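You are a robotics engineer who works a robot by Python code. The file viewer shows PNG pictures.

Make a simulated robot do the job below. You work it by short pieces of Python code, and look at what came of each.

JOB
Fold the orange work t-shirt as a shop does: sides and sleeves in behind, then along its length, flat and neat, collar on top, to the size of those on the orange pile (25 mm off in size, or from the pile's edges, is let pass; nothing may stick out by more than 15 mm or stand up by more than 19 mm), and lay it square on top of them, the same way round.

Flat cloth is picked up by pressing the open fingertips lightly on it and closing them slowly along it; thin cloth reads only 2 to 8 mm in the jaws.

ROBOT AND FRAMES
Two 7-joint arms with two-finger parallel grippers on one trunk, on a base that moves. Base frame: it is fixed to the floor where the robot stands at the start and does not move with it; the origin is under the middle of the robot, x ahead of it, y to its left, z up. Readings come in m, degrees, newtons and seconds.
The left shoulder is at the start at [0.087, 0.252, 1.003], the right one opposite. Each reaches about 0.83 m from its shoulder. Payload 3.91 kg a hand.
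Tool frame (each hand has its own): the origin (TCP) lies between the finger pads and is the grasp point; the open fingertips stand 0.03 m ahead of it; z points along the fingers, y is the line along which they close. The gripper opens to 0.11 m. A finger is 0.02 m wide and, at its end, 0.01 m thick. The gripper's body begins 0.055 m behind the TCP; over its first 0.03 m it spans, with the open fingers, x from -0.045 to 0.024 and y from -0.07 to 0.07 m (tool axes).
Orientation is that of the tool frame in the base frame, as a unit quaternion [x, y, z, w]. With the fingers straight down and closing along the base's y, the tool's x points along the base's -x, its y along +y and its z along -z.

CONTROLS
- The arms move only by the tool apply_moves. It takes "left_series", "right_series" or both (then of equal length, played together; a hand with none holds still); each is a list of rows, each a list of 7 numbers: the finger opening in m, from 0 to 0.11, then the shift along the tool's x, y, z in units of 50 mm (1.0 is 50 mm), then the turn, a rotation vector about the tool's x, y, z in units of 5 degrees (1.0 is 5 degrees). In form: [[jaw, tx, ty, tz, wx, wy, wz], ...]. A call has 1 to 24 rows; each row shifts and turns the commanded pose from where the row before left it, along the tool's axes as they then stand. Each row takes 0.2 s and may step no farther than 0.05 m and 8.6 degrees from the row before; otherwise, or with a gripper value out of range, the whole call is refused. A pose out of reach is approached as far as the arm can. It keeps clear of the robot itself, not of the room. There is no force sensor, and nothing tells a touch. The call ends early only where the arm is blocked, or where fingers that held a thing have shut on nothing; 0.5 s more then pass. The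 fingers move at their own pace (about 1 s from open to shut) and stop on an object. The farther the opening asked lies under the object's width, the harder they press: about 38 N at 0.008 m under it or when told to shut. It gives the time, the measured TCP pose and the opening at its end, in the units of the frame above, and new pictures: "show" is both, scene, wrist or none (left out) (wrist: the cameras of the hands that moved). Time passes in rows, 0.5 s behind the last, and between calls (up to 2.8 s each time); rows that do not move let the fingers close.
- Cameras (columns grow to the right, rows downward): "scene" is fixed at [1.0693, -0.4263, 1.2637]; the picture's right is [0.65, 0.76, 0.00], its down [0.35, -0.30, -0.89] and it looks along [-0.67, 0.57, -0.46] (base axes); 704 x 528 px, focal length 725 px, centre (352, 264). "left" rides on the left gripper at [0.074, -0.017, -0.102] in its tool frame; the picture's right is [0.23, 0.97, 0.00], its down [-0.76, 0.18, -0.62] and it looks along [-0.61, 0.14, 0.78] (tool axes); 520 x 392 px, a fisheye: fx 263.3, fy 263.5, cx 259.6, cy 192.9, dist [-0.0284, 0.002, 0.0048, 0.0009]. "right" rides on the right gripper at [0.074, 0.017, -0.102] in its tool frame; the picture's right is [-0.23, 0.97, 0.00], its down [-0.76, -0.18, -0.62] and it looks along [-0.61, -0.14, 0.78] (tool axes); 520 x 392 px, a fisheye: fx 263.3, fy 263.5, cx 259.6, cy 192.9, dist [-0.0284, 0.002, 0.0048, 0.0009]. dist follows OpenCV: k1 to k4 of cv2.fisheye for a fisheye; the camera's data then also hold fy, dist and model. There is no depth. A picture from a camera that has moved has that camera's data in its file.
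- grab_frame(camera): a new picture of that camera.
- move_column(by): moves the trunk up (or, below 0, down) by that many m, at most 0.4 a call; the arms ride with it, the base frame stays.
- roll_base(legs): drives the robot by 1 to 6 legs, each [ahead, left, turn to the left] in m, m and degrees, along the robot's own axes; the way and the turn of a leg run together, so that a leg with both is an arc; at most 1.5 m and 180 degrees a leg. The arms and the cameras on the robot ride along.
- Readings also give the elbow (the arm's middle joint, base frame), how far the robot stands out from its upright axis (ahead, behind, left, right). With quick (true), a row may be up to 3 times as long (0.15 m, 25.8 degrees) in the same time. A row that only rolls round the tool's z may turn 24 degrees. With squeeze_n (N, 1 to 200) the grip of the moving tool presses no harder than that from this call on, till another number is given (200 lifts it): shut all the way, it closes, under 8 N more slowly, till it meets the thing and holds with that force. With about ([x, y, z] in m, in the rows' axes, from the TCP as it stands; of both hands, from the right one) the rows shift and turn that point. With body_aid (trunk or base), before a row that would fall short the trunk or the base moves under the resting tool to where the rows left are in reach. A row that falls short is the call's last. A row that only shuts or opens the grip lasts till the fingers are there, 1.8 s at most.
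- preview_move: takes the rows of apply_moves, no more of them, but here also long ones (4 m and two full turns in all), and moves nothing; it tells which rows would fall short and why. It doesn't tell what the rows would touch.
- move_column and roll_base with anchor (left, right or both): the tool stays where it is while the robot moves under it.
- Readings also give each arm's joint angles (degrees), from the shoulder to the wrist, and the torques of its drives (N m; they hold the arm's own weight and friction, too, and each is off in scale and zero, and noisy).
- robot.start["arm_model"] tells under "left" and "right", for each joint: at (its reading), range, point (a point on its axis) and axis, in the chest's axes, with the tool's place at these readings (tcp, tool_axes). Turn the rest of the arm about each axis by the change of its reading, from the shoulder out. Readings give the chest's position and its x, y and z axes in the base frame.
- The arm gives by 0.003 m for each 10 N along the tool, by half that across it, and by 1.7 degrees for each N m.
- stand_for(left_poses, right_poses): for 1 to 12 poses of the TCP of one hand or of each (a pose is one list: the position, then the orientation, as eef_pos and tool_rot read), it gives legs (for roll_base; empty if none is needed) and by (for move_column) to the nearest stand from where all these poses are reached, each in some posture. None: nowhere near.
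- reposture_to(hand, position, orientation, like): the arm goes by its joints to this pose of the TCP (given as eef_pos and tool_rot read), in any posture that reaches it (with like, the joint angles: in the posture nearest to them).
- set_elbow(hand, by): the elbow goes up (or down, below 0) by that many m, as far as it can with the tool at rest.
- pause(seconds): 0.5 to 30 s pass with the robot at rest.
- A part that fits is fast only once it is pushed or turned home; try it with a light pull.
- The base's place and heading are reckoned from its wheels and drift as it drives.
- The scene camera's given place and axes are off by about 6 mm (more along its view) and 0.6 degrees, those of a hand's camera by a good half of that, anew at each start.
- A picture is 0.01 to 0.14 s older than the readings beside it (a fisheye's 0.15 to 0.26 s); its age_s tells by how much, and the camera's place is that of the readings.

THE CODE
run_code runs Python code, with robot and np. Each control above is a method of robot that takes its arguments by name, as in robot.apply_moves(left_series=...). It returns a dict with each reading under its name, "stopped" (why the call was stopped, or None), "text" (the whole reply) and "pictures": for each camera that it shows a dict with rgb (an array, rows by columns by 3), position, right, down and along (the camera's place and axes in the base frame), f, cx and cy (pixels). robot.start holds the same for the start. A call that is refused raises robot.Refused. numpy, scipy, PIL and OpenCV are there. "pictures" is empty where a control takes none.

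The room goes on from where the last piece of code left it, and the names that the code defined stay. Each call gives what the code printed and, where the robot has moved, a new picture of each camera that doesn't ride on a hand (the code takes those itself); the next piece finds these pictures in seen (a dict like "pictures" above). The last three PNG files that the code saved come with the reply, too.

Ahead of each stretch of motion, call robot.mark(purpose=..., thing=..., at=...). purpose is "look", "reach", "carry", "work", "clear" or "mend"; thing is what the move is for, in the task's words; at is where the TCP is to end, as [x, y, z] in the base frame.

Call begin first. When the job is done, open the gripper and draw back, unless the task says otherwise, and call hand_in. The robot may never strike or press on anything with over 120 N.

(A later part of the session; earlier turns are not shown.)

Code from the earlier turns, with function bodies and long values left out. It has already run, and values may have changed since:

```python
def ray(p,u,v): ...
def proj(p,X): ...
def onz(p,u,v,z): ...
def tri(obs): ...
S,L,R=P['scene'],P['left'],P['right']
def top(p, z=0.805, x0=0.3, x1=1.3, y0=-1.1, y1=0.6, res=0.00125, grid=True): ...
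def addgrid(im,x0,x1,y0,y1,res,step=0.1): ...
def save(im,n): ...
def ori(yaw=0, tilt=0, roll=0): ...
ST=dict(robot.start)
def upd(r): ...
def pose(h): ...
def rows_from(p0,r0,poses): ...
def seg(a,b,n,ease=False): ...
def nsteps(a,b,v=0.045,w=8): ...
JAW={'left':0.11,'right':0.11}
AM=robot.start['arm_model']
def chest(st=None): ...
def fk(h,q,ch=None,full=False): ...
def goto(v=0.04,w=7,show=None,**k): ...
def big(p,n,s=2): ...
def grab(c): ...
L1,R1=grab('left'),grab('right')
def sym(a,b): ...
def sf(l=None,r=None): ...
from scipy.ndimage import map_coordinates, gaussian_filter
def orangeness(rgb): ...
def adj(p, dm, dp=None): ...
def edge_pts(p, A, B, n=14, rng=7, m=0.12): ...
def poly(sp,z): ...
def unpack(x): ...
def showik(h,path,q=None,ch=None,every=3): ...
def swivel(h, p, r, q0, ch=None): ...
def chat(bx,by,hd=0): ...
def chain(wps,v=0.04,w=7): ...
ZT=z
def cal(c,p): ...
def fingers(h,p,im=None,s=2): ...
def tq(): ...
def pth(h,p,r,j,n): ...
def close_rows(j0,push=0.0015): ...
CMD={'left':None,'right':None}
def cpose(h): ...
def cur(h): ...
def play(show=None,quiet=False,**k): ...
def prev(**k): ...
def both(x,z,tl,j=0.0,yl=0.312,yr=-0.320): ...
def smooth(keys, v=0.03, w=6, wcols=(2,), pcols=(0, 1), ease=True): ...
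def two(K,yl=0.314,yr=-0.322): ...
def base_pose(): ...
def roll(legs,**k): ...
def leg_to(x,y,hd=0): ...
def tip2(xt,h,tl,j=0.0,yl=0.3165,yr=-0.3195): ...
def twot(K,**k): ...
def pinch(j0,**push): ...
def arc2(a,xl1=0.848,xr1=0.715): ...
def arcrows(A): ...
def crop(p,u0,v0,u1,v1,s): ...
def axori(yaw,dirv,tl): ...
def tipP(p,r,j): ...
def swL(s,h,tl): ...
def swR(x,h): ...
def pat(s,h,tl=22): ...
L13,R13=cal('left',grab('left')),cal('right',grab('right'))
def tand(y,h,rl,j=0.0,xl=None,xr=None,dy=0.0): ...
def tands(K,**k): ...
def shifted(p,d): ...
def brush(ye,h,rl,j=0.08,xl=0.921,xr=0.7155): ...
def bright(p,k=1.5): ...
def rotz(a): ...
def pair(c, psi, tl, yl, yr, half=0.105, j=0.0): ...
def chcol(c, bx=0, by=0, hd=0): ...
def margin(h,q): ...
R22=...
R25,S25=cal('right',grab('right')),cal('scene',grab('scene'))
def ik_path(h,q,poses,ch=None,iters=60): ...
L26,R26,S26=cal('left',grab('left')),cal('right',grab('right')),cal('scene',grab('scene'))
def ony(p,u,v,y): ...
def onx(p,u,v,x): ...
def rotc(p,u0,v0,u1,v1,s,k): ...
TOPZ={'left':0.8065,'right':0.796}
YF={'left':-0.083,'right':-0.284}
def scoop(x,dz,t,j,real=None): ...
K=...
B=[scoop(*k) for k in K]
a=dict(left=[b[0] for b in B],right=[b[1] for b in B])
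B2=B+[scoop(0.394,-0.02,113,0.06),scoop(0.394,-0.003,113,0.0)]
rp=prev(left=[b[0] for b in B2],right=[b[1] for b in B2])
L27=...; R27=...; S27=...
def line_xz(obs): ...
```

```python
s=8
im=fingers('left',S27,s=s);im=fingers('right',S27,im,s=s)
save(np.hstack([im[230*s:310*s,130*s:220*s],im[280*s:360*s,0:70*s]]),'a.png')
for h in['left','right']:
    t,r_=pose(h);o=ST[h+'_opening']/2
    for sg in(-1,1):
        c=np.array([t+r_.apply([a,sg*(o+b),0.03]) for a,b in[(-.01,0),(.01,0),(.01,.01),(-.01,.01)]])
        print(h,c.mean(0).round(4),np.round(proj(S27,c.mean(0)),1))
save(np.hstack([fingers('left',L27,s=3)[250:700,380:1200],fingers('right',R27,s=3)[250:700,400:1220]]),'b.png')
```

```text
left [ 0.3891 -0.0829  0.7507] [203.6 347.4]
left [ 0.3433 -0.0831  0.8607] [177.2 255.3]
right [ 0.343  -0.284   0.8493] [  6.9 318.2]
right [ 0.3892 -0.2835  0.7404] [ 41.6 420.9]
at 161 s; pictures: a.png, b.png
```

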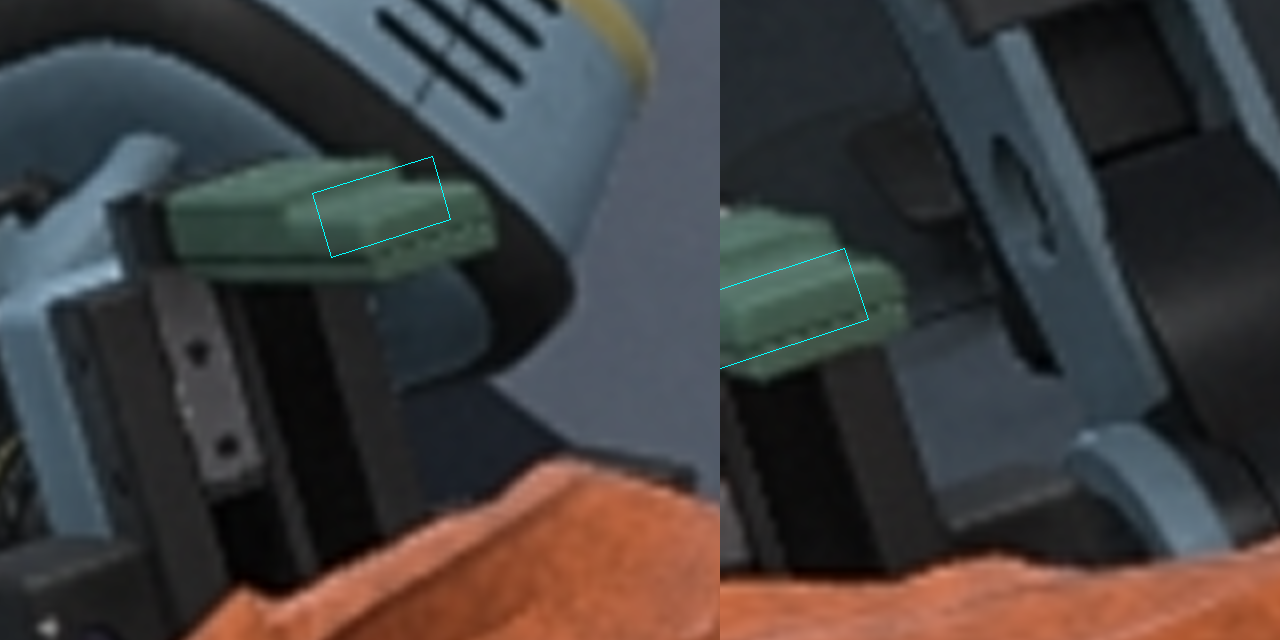

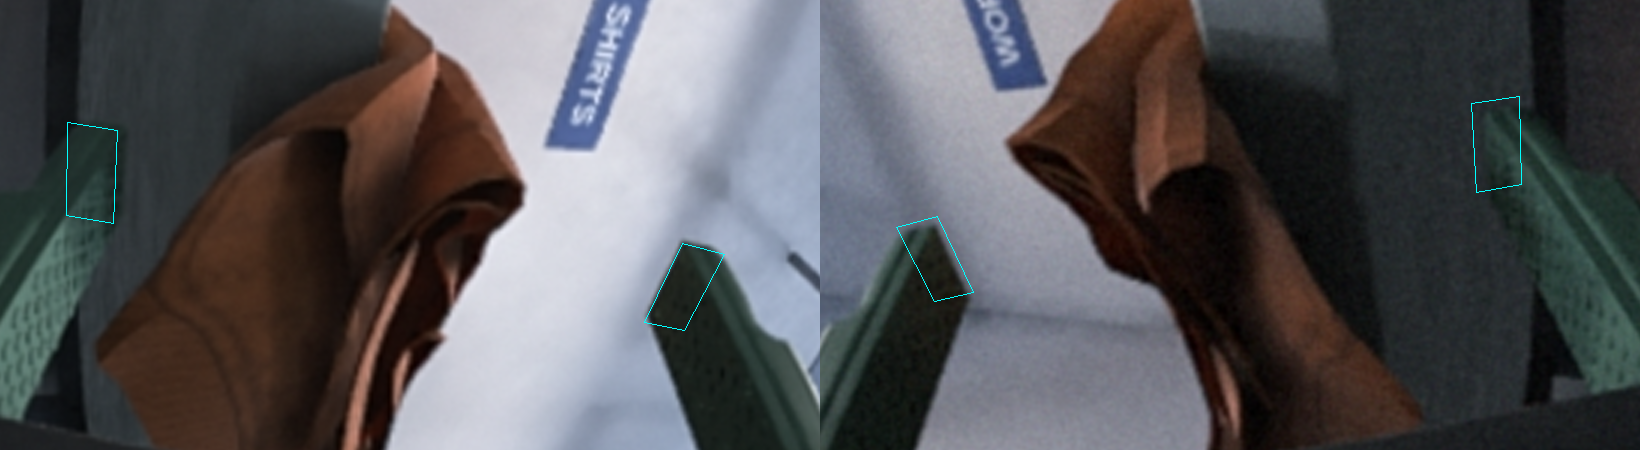

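```python
DX={'left':0.0,'right':-0.009};YF={'left':-0.084,'right':-0.287};TOPZ={'left':0.8065,'right':0.7965}
def scoop2(x,dz,t,j,real=None):
    o=scoop(x,dz,t,j,real); return [(p+[DX[h],0,0],r_,jj) for (p,r_,jj),h in zip(o,['left','right'])]
K=[(0.389,-0.046,113,0.104),(0.388,-0.038,113,0.096),(0.387,-0.030,113,0.086),(0.386,-0.022,113,0.076),(0.385,-0.014,112,0.066),(0.385,-0.007,111,0.056),(0.385,-0.003,110,0.048)]
B=[scoop2(*k) for k in K];r=play(left=[b[0] for b in B],right=[b[1] for b in B]);tq()
L28,R28,S28=cal('left',grab('left')),cal('right',grab('right')),cal('scene',grab('scene'))
save(np.ascontiguousarray(np.rot90(crop(bright(L28,1.2),150,40,370,270,5),1)),'a.png');save(np.ascontiguousarray(np.rot90(crop(bright(R28,1.2),150,40,370,270,5),-1)),'b.png')
save(crop(S28,0,250,280,420,5),'c.png')
```

```text
left at [ 0.348  -0.0843  0.8163] err mm [-0.6 -0.3  0.5] rot err 0.3 open 0.0479 q [79.9, 20.4, -92.4, 76.2, -64.0, -75.7, 31.2] elbow [0.0261, 0.1528, 0.889]
right at [ 0.3395 -0.2869  0.8064] err mm [-0.1  0.1  0.6] rot err 0.5 open 0.0483 q [78.8, 19.7, -93.1, 75.1, -65.6, -76.8, 32.8] elbow [0.0221, -0.5231, 0.883]
t 162.8 chest [-0.2374, -0.186, 1.1072] []
tq L [15.33, 0.07, 6.4, 2.96, -0.9, -0.39, -0.04] R [15.55, -1.77, 5.43, 3.58, -0.83, -0.38, 0.16]
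at 164 s; pictures: scene, a.png, b.png, c.png
```

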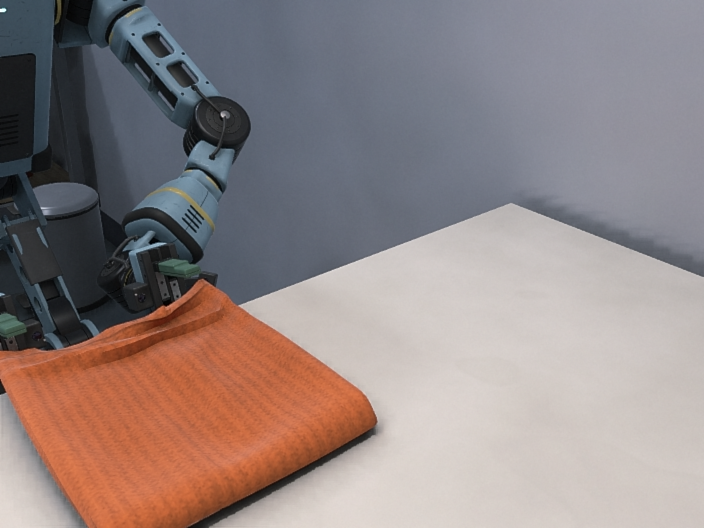

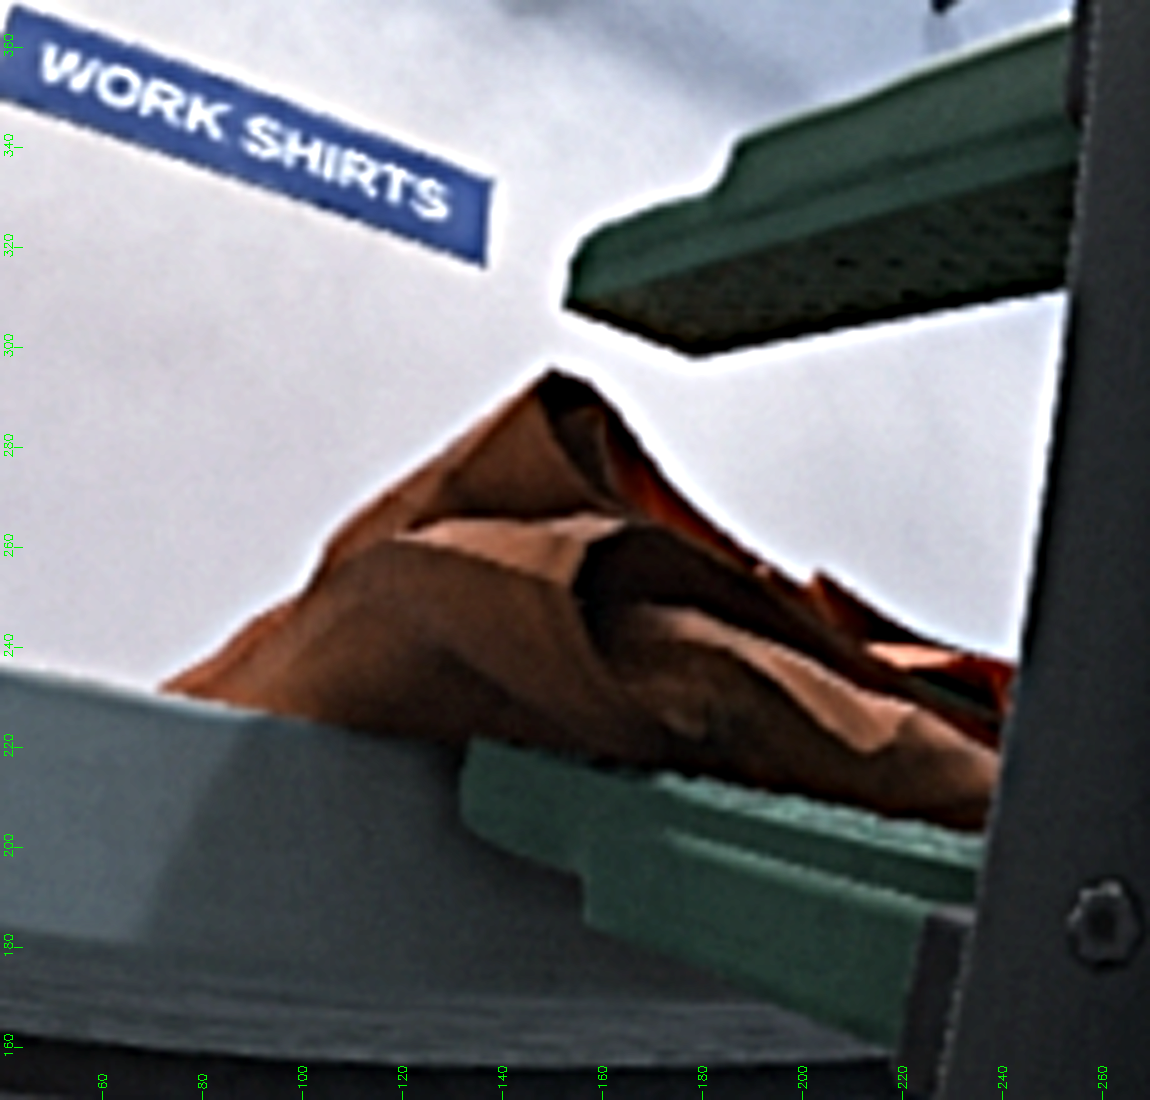

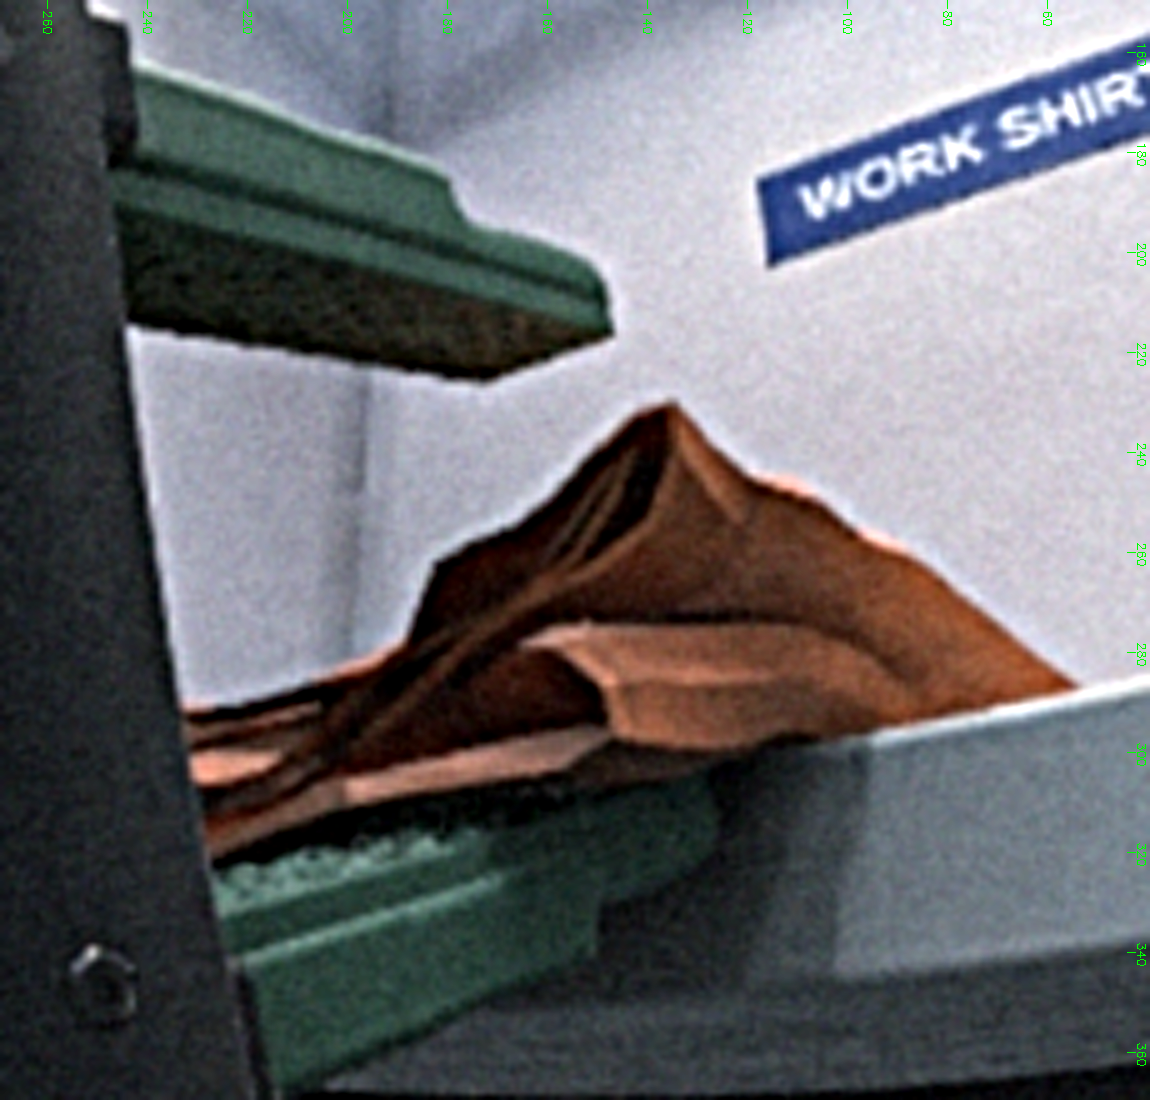

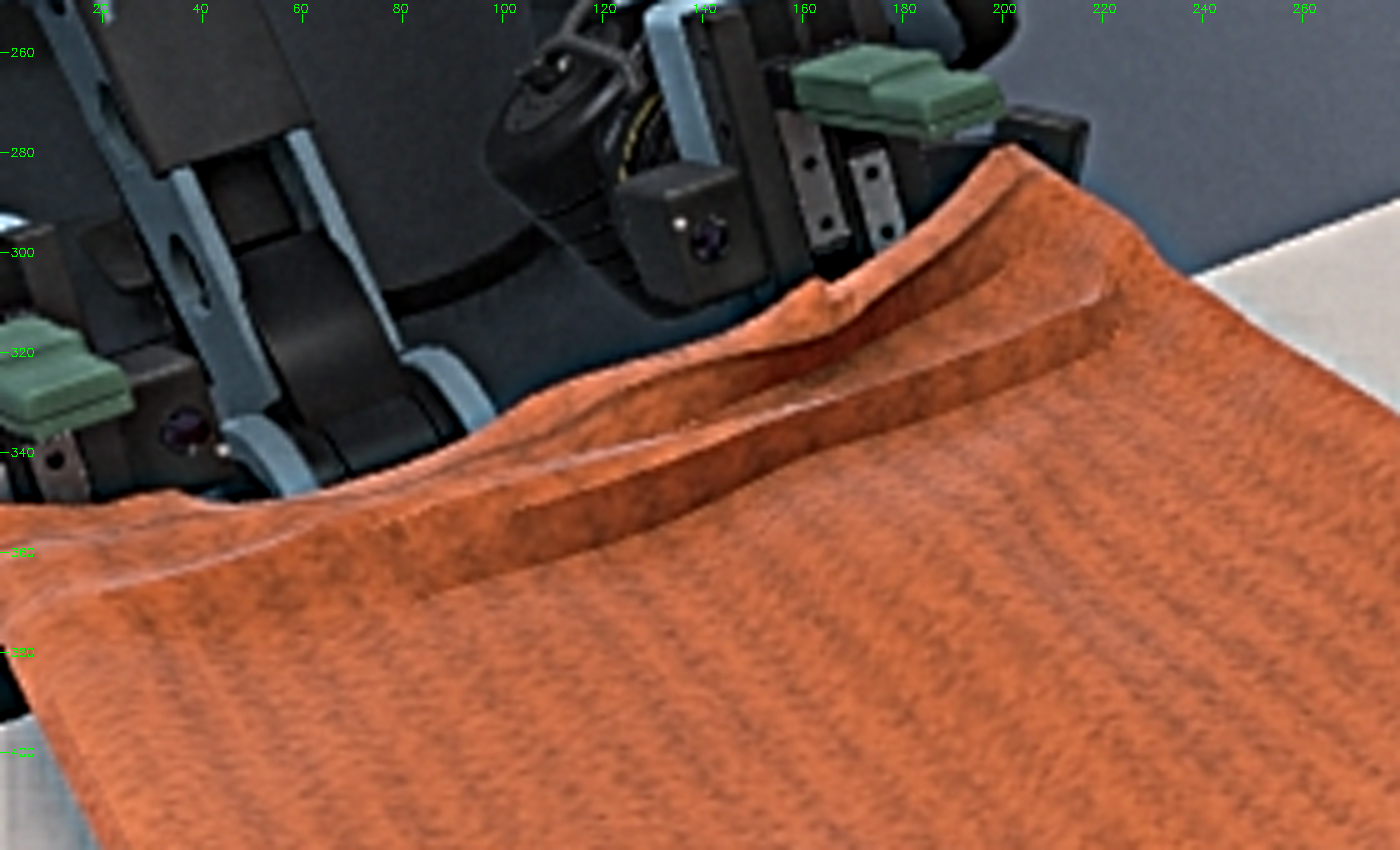

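```python
def edge_u(p,v,u0,u1):
    g=p['rgb'][v-1:v+2].astype(float).mean((0,2)); d=np.abs(np.gradient(gaussian_filter(g,0.7)))
    i=u0+np.argmax(d[u0:u1]); return i+0.5*(d[i-1]-d[i+1])/(d[i-1]-2*d[i]+d[i+1])
def planes(p,vs,fu,w=4):
    return [(p,edge_u(p,v,int(fu(v))-w,int(fu(v))+w+1),v) for v in vs]
def lin(a,b): return lambda v:a[0]+(b[0]-a[0])*(v-a[1])/(b[1]-a[1])
Lt=planes(L27,range(30,80,8),lin((269,28),(257,80)))+planes(L28,range(42,70,5),lin((236,41),(232,70)))
Lb=planes(L27,range(30,66,6),lin((222,30),(215.5,72)))+planes(L28,range(42,66,5),lin((184,41),(182,68)))
Rt=planes(R27,range(26,62,6),lin((243,22),(251,62)))+planes(R28,range(42,95,8),lin((285,40),(297,95)))
Rb=planes(R27,range(26,90,8),lin((289,22),(302.5,96)))+planes(R28,range(42,95,8),lin((337,40),(344,100)))
for n_,o in[('Lt',Lt),('Lb',Lb),('Rt',Rt),('Rb',Rb)]: print(n_,line_xz(o))
print('R hem',tri([(R27,195,130),(R28,230,135)]),'R corner',tri([(R27,261,138),(R28,296,147)]))
print('L hem',tri([(S28,202,278),(L28,295,151)]), [onx(L28,295,151,x) for x in(.35,.36,.37)])
```

```text
Lt [0.3931 0.8054]
Lb [0.3914 0.7799]
Rt [0.3835 0.7944]
Rb [0.3754 0.7669]
R hem (array([ 0.3483, -0.3077,  0.8216]), array([0.0003, 0.0003])) R corner (array([ 0.3709, -0.2871,  0.7964]), array([0.0013, 0.0013]))
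L hem (array([ 0.2875, -0.0245,  0.7845]), array([0.0007, 0.0007])) [array([ 0.35  , -0.0627,  0.8288]), array([ 0.36  , -0.0687,  0.8359]), array([ 0.37  , -0.0747,  0.8431])]
at 164 s; pictures: none, as the robot has not moved
```

```python
K=[(0.386,-0.003,104,0.048,None),(0.386,-0.003,97,0.046,None),(0.386,-0.003,90,0.042,None),(0.386,-0.002,87,0.034,None),(0.386,-0.002,86,0.026,None),(0.386,-0.001,86,0.018,None),(0.386,-0.001,86,0.0,0.011),(0.386,-0.001,86,0.0,0.010)]
B=[scoop2(*k) for k in K];r=play(left=[b[0] for b in B],right=[b[1] for b in B]);tq()
L29,R29,S29=cal('left',grab('left')),cal('right',grab('right')),cal('scene',grab('scene'))
save(np.ascontiguousarray(np.rot90(crop(bright(L29,1.2),170,40,370,270,5),1)),'a.png');save(np.ascontiguousarray(np.rot90(crop(bright(R29,1.2),160,40,360,270,5),-1)),'b.png')
save(crop(S29,0,250,280,420,5),'c.png')
```

```text
left at [ 0.3557 -0.084   0.8132] err mm [-0.7  0.   0.6] rot err 0.1 open 0.0072 q [82.6, 25.3, -86.8, 90.1, -35.1, -67.4, 11.7] elbow [0.031, 0.181, 0.908]
right at [ 0.3475 -0.2872  0.8034] err mm [ 0.1 -0.2  0.8] rot err 0.6 open 0.0072 q [81.5, 25.1, -87.5, 89.9, -37.0, -67.9, 13.1] elbow [0.0259, -0.5519, 0.903]
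t 166.4 chest [-0.2376, -0.1861, 1.1072] []
tq L [14.55, 0.48, 7.15, 3.32, -0.6, -0.03, 0.02] R [13.93, -0.82, 5.52, 4.04, -0.59, 0.0, 0.14]
at 168 s; pictures: scene, a.png, b.png, c.png
```

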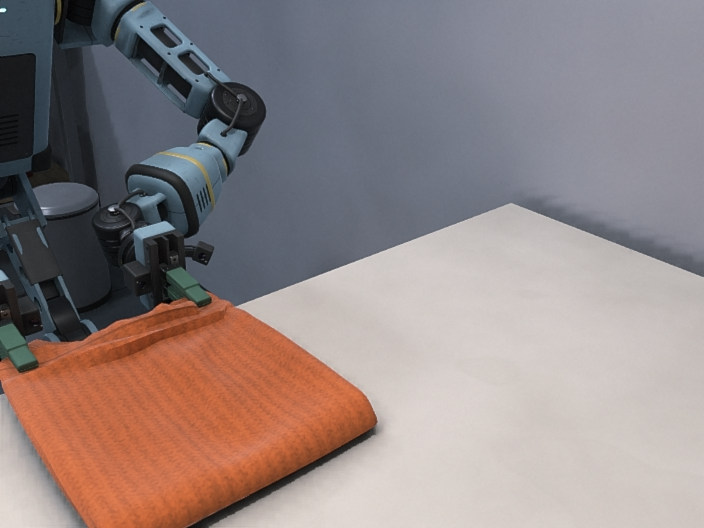

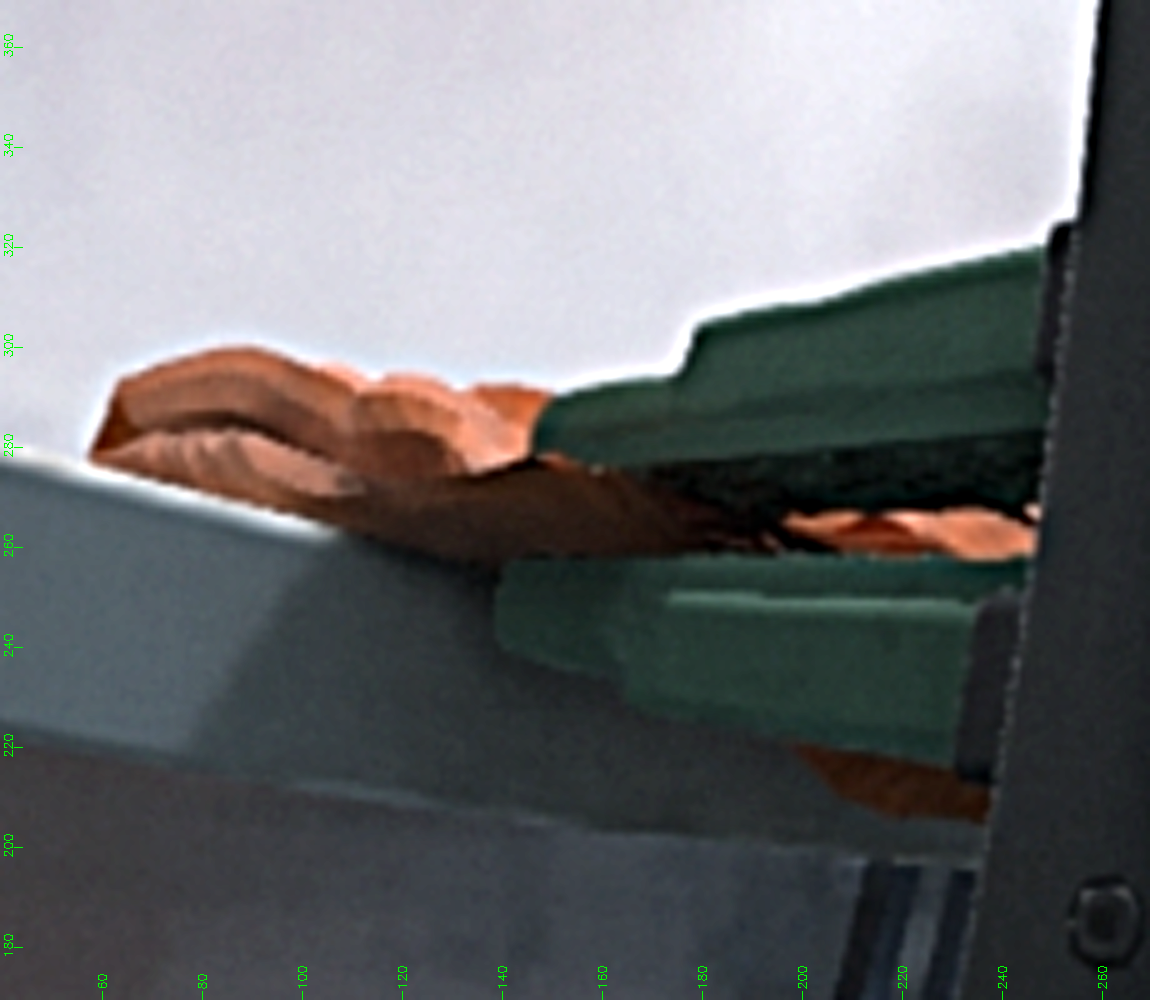

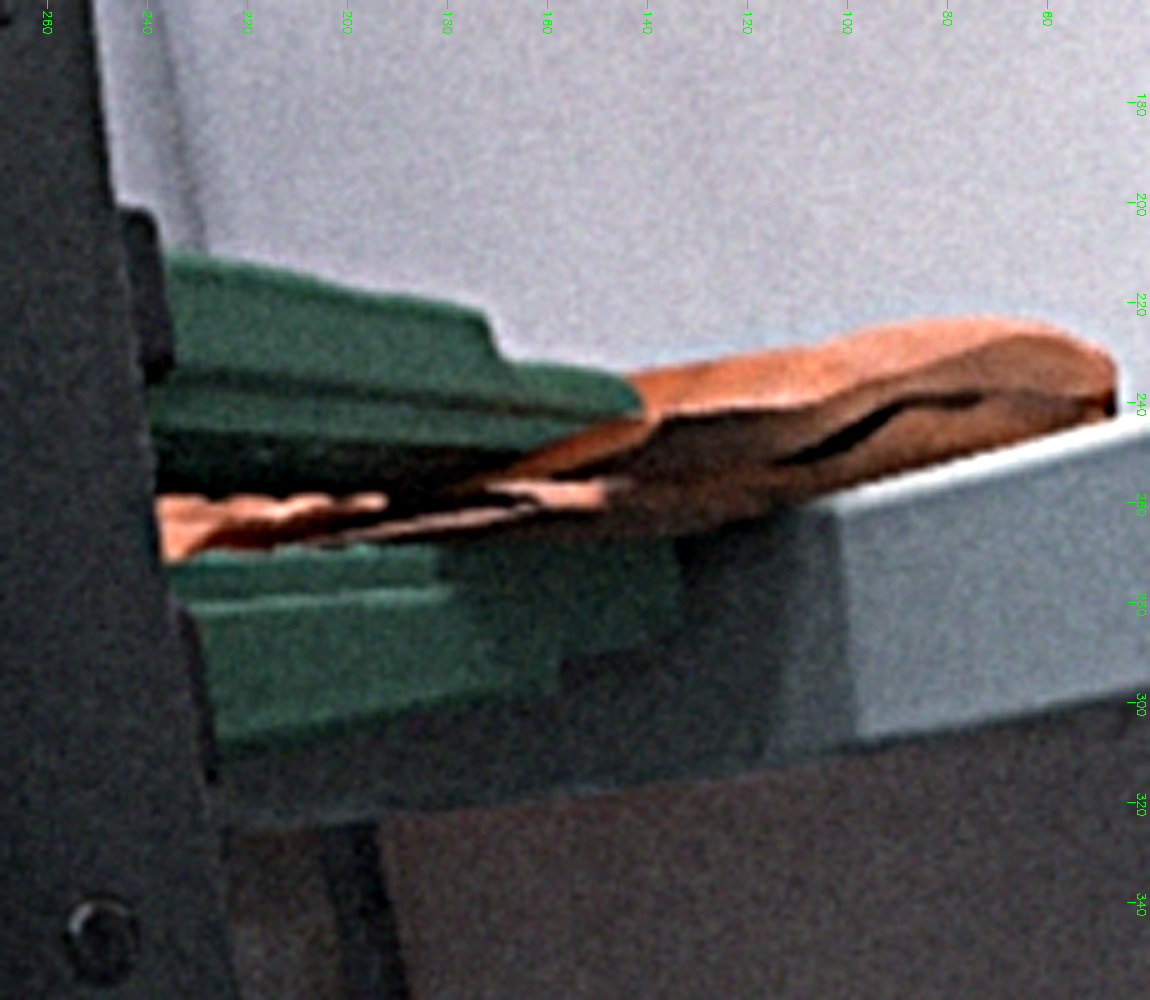

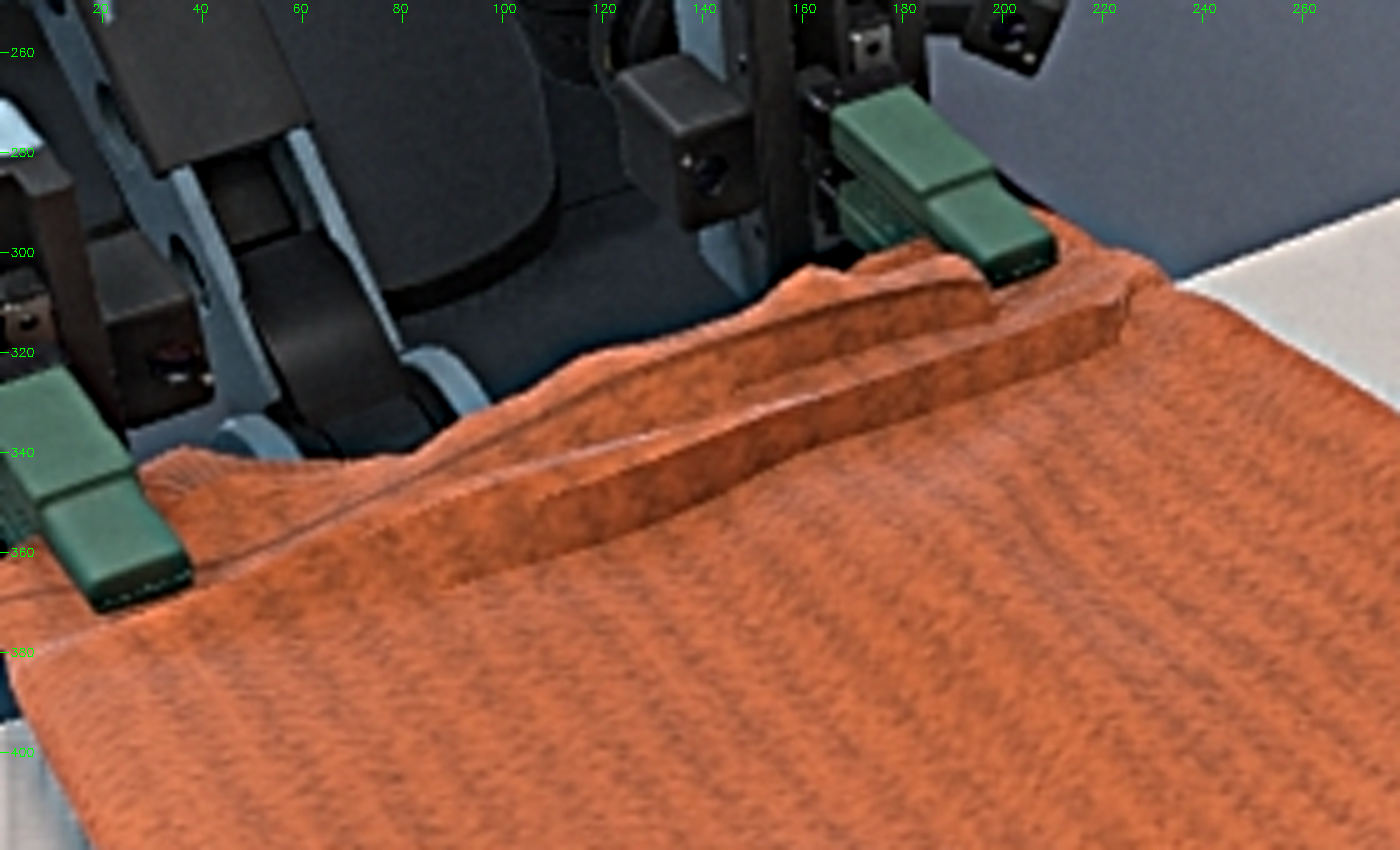

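```python
print(base_pose())
def sfp(keys):
    PP=[pair(k[:3],k[3],k[4],-90,90,half=0.102) for k in keys]
    return sf([(p[0][0],p[0][1]) for p in PP],[(p[1][0],p[1][1]) for p in PP])
top_=(0.788,-0.41,1.14,-90,30);mid=(0.788,-0.56,1.0,-90,15);end=(0.788,-0.705,0.85,-90,0);end2=(0.788,-0.705,0.85,-90,15)
for nm,ks in[('all',[top_,mid,end]),('all tilted',[top_,mid,end2]),('top+mid',[top_,mid]),('mid+end',[mid,end]),('top45',[(0.788,-0.41,1.14,-90,45),mid,end]),('top10',[(0.788,-0.41,1.14,-90,10),mid,end])]:
    print(nm,sfp(ks))
```

```text
[-0.2919 -0.1841 -0.3   ]
all legs: None by: None
all tilted legs: None by: None
top+mid legs: [[0.6, -0.075, 0.0], [0.0, 0.0, -30.0]] by: 0.1
mid+end legs: [[0.6, -0.3, 0.0], [0.0, 0.0, -30.0]] by: 0.1
top45 legs: None by: None
top10 legs: None by: None
at 173 s; pictures: scene
```

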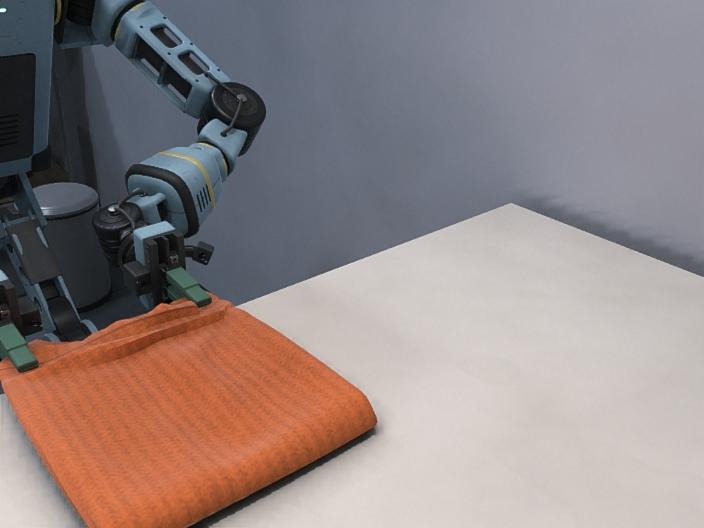

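```python
robot.mark(purpose='carry',thing='folded orange t-shirt, onto the orange pile',at=[0.89,-0.705,0.88])
K=smooth([(0.386,-0.001,86),(0.386,0.03,86),(0.40,0.11,76),(0.425,0.20,62),(0.44,0.265,52)],v=0.025,w=6)
B=[scoop2(x,dz,t,0.0,0.010) for x,dz,t in K];a=dict(left=[b[0] for b in B],right=[b[1] for b in B])
rp=prev(**a)
if 'every row' in rp['text']:
    r=play(**a)
    L30,R30,S30=cal('left',grab('left')),cal('right',grab('right')),cal('scene',grab('scene'))
    big(L30,'a.png');big(R30,'b.png');save(crop(S30,0,0,400,528,2),'c.png')
```

```text
every row is in reach
left at [ 0.4198 -0.0845  1.094 ] err mm [ 0.4 -0.5  0.1] rot err 0.3 open 0.0072 q [117.6, 19.1, -65.6, 81.2, 40.4, -83.1, -36.3] elbow [0.104, 0.1488, 1.095]
right at [ 0.41   -0.2877  1.084 ] err mm [-0.4 -0.7  0.1] rot err 0.4 open 0.0072 q [116.3, 20.2, -65.9, 84.7, 39.4, -83.7, -34.6] elbow [0.1009, -0.5279, 1.0872]
t 177.0 chest [-0.2373, -0.1859, 1.1061] []
at 178 s; pictures: scene, a.png, b.png, c.png
```

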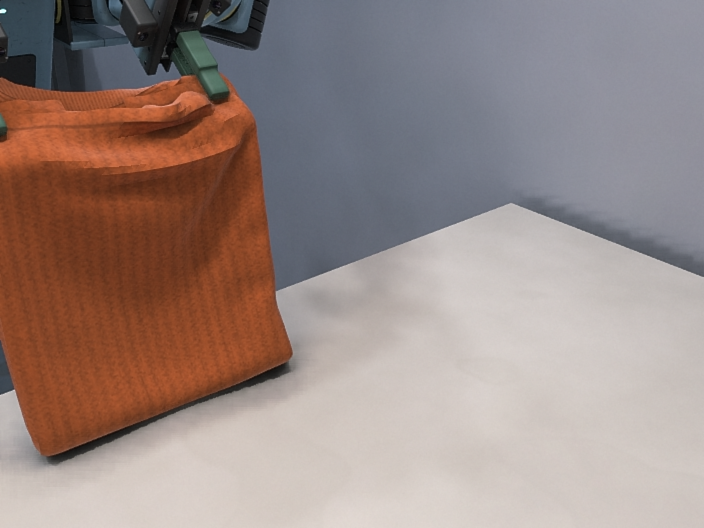

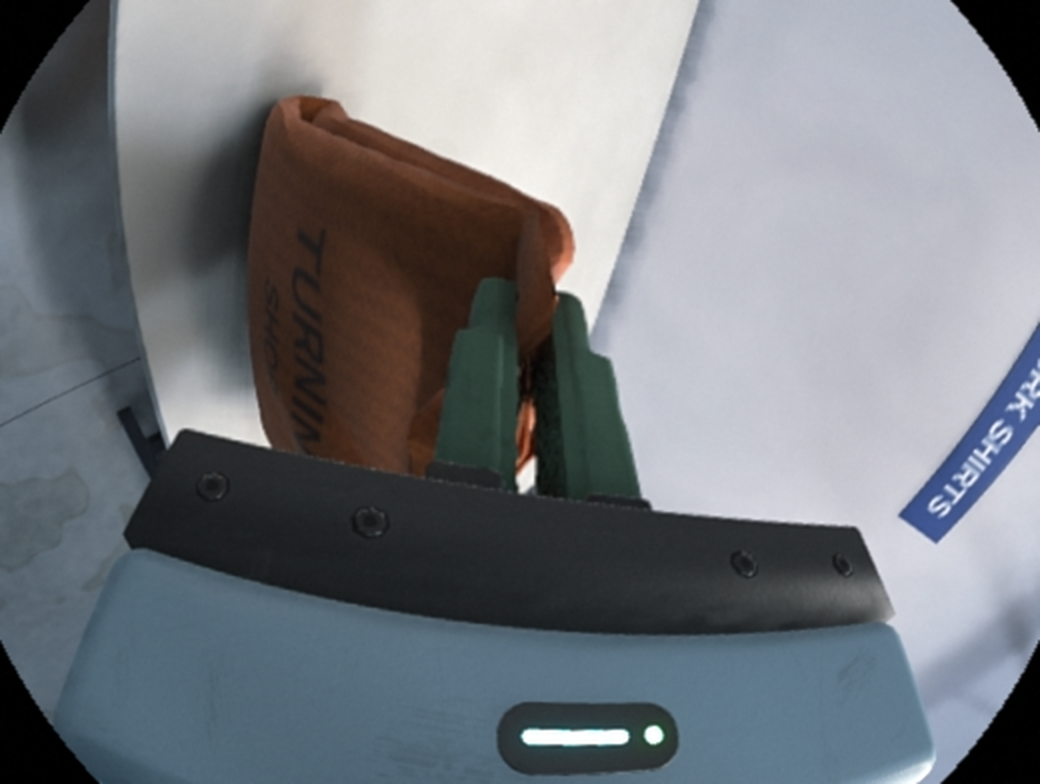

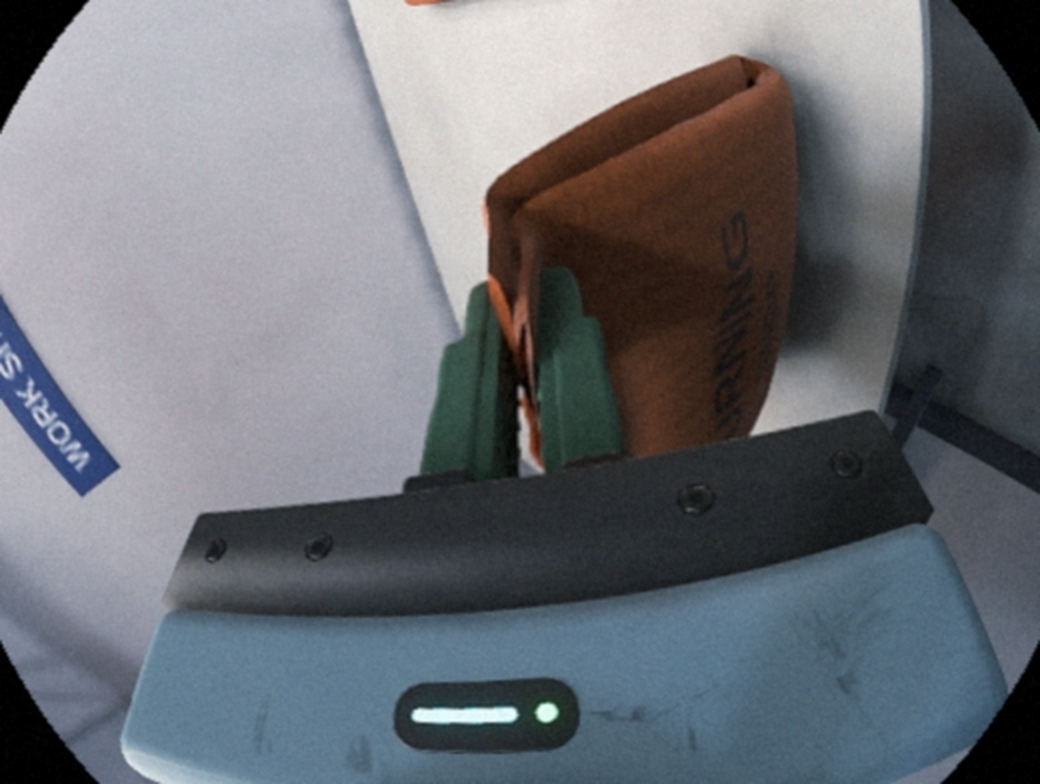

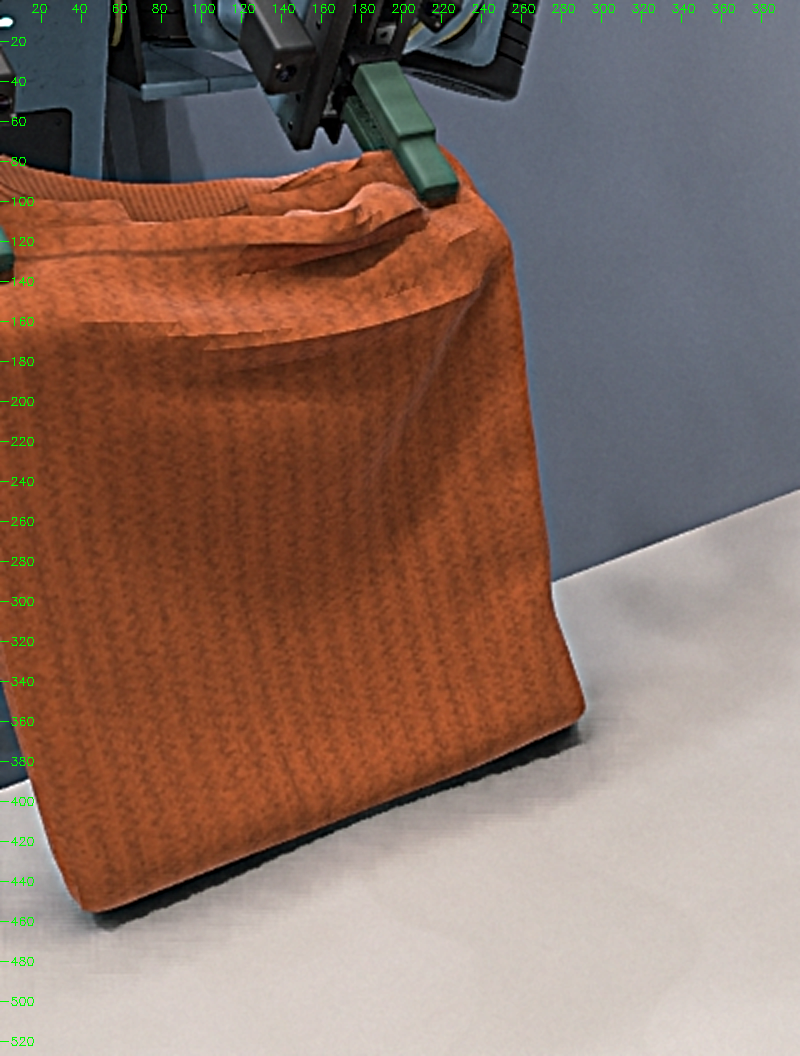

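```python
import inspect
print(ST['text'])
s=grab('scene'); l=grab('left'); r_=grab('right')
save(s['rgb'],'s.png'); save(np.hstack([l['rgb'],r_['rgb']]),'w.png')
print(CMD, JAW)
```

```text
t: 177.0
left_eef_pos: [0.4198, -0.0845, 1.094]
left_tool_rot: [0.637, 0.635, 0.308, 0.31]
left_opening: 0.0072
left_joint angles: [117.6, 19.1, -65.6, 81.2, 40.4, -83.1, -36.3]
left_joint torques: [19.46, 1.1, 7.64, 1.06, -0.84, 0.55, 0.03]
left_elbow: [0.104, 0.1488, 1.095]
right_eef_pos: [0.41, -0.2877, 1.084]
right_tool_rot: [0.637, -0.634, 0.309, -0.312]
right_opening: 0.0072
right_joint angles: [116.3, 20.2, -65.9, 84.7, 39.4, -83.7, -34.6]
right_joint torques: [19.07, -0.07, 7.26, 2.13, -0.76, 0.52, 0.19]
right_elbow: [0.1009, -0.5279, 1.0872]
left joints allow a turn about the tool's z of: [150.0, -250.0]
right joints allow a turn about the tool's z of: [250.0, -160.0]
trunk travel left (down, up): [-0.361, 0.153]
robot x, y, heading: [-0.2919, -0.1841, -0.3]
stands out: [0.74, 0.3, 0.41, 0.42]
chest position: [-0.2373, -0.1859, 1.1061]
chest axes: [[0.8656, -0.0016, -0.5007], [0.0018, 1.0, 0.0], [0.5007, -0.0009, 0.8656]]
{'left': (array([ 0.41943798, -0.084     ,  1.0939099 ]), Rotation.from_matrix(array([[-8.32667268e-17,  6.15661475e-01,  7.88010754e-01],
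                            [ 1.00000000e+00,  1.38777878e-16,  0.00000000e+00],
                            [-1.66533454e-16,  7.88010754e-01, -6.15661475e-01]]))), 'right': (array([ 0.41043798, -0.287     ,  1.0839099 ]), Rotation.from_matrix(array([[-8.32667268e-17, -6.15661475e-01,  7.88010754e-01],
                            [-1.00000000e+00,  1.38777878e-16,  0.00000000e+00],
                            [-1.66533454e-16, -7.88010754e-01, -6.15661475e-01]])))} {'left': 0.0, 'right': 0.0}
at 178 s; pictures: s.png, w.png
```

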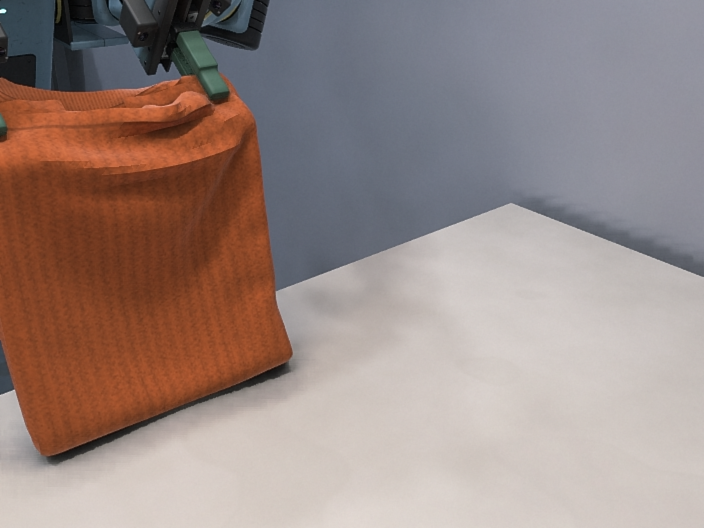

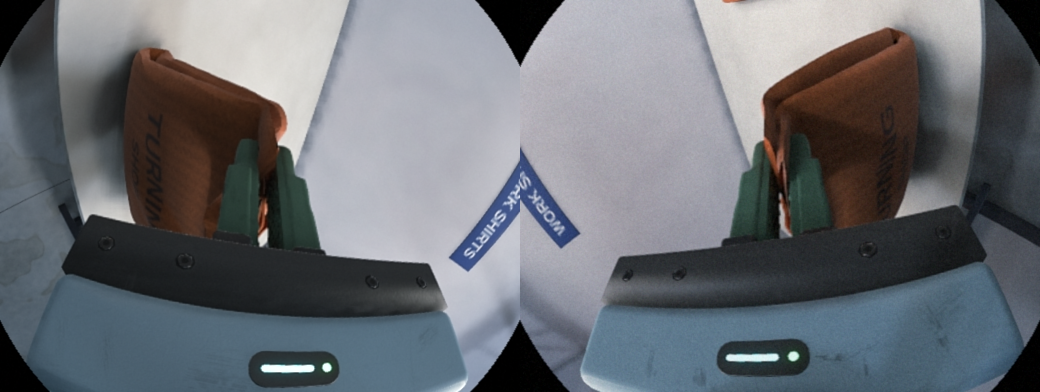

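```python
print(AM['left']['range'],AM['right']['range'])
print(np.round(AM['left']['point'],3),np.round(AM['left']['tcp'],3))
for x in [0.8,0.9,1.0,1.05,1.1,1.15]:
    print(x,sf([(np.array([x,-0.2,0.9]),ori(0,0))]))
print(ST['robot x, y, heading'])
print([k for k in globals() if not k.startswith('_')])
```

```text
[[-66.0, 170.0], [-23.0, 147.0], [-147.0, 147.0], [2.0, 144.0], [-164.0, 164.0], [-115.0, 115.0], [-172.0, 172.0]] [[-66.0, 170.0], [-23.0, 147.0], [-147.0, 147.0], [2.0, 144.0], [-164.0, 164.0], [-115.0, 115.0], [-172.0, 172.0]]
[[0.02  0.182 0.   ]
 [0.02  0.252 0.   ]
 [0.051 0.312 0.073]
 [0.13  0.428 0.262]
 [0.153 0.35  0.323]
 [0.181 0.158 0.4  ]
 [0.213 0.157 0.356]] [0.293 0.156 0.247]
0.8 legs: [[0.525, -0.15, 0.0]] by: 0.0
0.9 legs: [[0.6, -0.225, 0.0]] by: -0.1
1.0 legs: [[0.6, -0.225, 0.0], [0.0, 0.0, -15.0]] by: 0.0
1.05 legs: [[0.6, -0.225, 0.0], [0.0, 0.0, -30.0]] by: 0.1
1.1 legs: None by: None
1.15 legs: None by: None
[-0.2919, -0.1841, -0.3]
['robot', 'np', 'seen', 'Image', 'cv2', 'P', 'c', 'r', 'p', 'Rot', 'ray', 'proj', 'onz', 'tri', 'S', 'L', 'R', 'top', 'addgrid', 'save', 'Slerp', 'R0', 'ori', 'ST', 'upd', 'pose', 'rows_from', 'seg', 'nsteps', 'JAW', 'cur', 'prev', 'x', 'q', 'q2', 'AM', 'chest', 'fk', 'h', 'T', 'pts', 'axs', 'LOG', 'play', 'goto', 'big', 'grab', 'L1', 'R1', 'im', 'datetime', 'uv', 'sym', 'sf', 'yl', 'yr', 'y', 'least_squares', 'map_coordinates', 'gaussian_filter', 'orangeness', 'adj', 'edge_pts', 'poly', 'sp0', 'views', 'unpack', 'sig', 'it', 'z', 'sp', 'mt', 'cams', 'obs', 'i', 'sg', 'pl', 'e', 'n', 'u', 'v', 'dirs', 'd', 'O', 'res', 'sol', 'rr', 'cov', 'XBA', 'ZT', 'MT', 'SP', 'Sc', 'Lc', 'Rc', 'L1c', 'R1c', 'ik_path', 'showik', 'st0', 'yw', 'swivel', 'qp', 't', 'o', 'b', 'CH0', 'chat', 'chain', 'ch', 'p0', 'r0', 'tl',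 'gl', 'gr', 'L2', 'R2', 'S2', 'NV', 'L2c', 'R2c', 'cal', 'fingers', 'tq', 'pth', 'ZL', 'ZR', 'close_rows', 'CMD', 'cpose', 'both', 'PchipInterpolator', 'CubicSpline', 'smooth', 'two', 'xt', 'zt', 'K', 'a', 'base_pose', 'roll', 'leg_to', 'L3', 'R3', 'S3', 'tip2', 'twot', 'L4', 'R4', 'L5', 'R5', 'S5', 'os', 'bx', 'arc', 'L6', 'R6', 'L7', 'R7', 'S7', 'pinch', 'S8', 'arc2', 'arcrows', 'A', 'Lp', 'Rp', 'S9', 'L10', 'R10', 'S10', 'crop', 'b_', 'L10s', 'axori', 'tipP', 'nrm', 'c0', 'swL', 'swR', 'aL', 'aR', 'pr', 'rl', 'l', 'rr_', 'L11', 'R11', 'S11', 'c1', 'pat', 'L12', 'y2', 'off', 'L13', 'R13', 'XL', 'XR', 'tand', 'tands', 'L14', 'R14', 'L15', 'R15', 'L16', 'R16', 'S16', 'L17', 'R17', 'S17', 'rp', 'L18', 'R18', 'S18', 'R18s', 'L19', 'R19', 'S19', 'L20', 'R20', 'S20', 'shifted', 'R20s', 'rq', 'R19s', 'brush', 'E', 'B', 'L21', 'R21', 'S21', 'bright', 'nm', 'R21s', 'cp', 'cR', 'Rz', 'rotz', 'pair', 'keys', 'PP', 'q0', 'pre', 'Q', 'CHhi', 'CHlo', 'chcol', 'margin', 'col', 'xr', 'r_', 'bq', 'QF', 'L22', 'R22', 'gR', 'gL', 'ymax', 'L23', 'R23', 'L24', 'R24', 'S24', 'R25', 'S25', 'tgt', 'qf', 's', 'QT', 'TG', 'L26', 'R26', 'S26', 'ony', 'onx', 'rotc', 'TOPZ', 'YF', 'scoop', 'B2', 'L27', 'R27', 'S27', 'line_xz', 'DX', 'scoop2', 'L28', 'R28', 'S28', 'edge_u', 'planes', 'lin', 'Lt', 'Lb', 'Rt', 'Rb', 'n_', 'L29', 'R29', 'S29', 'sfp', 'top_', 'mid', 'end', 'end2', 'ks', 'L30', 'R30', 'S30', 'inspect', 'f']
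at 178 s; pictures: scene
```

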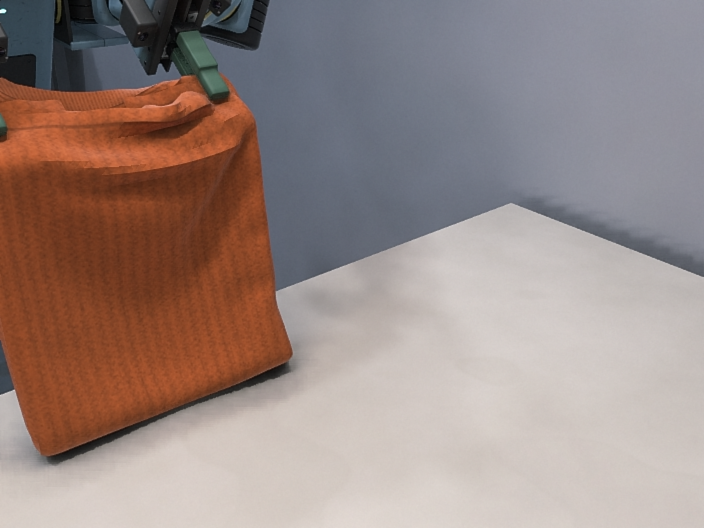

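```python
for nm in ['R','R1','R2','R3','R4','R5','R6','R7','R10','R11','R12','R13','R14','R15','R16','R17','R18','R19','R20','R21','R22','R23','R24']:
    if nm in globals() and isinstance(globals()[nm],dict):
        p=globals()[nm]; u,v=proj(p,[0.788,-0.58,0.836]); print(nm,p['position'].round(2),np.round([u,v]))
save(np.vstack([np.hstack([R['rgb'],R1['rgb']]),np.hstack([R13['rgb'],R22['rgb']])]),'a.png')
```

```text
R [ 0.27 -0.11  1.15] [135. 296.]
R1 [ 0.45 -0.44  1.2 ] [200. 101.]
R2 [ 0.67 -0.24  1.  ] [395. 289.]
R3 [ 0.66 -0.24  1.2 ] [290. 202.]
R4 [ 0.98 -0.24  0.94] [194. 339.]
R5 [ 0.94 -0.24  1.09] [203. 274.]
R6 [ 0.77 -0.33  1.09] [299. 213.]
R7 [ 0.64 -0.25  0.98] [416. 290.]
R10 [ 0.79 -0.25  1.11] [305. 241.]
R11 [ 0.73 -0.28  0.97] [  7. 202.]
R13 [ 0.65 -0.28  1.04] [ 71. 222.]
R14 [ 0.65 -0.29  0.94] [ 42. 278.]
R15 [ 0.65 -0.29  0.94] [ 42. 278.]
R16 [ 0.64 -0.25  1.17] [202. 113.]
R17 [ 0.64 -0.07  1.17] [144. 121.]
R18 [0.64 0.11 0.96] [-17. 244.]
R19 [0.64 0.11 0.96] [-33. 264.]
R20 [0.64 0.19 0.95] [-42. 265.]
R21 [0.64 0.22 0.99] [-10000. -10000.]
R22 [0.84 0.14 0.95] [323. 381.]
R23 [ 0.72 -0.06  0.94] [-43. 246.]
R24 [ 0.45 -0.17  0.94] [ 88. 337.]
at 178 s; pictures: a.png
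```

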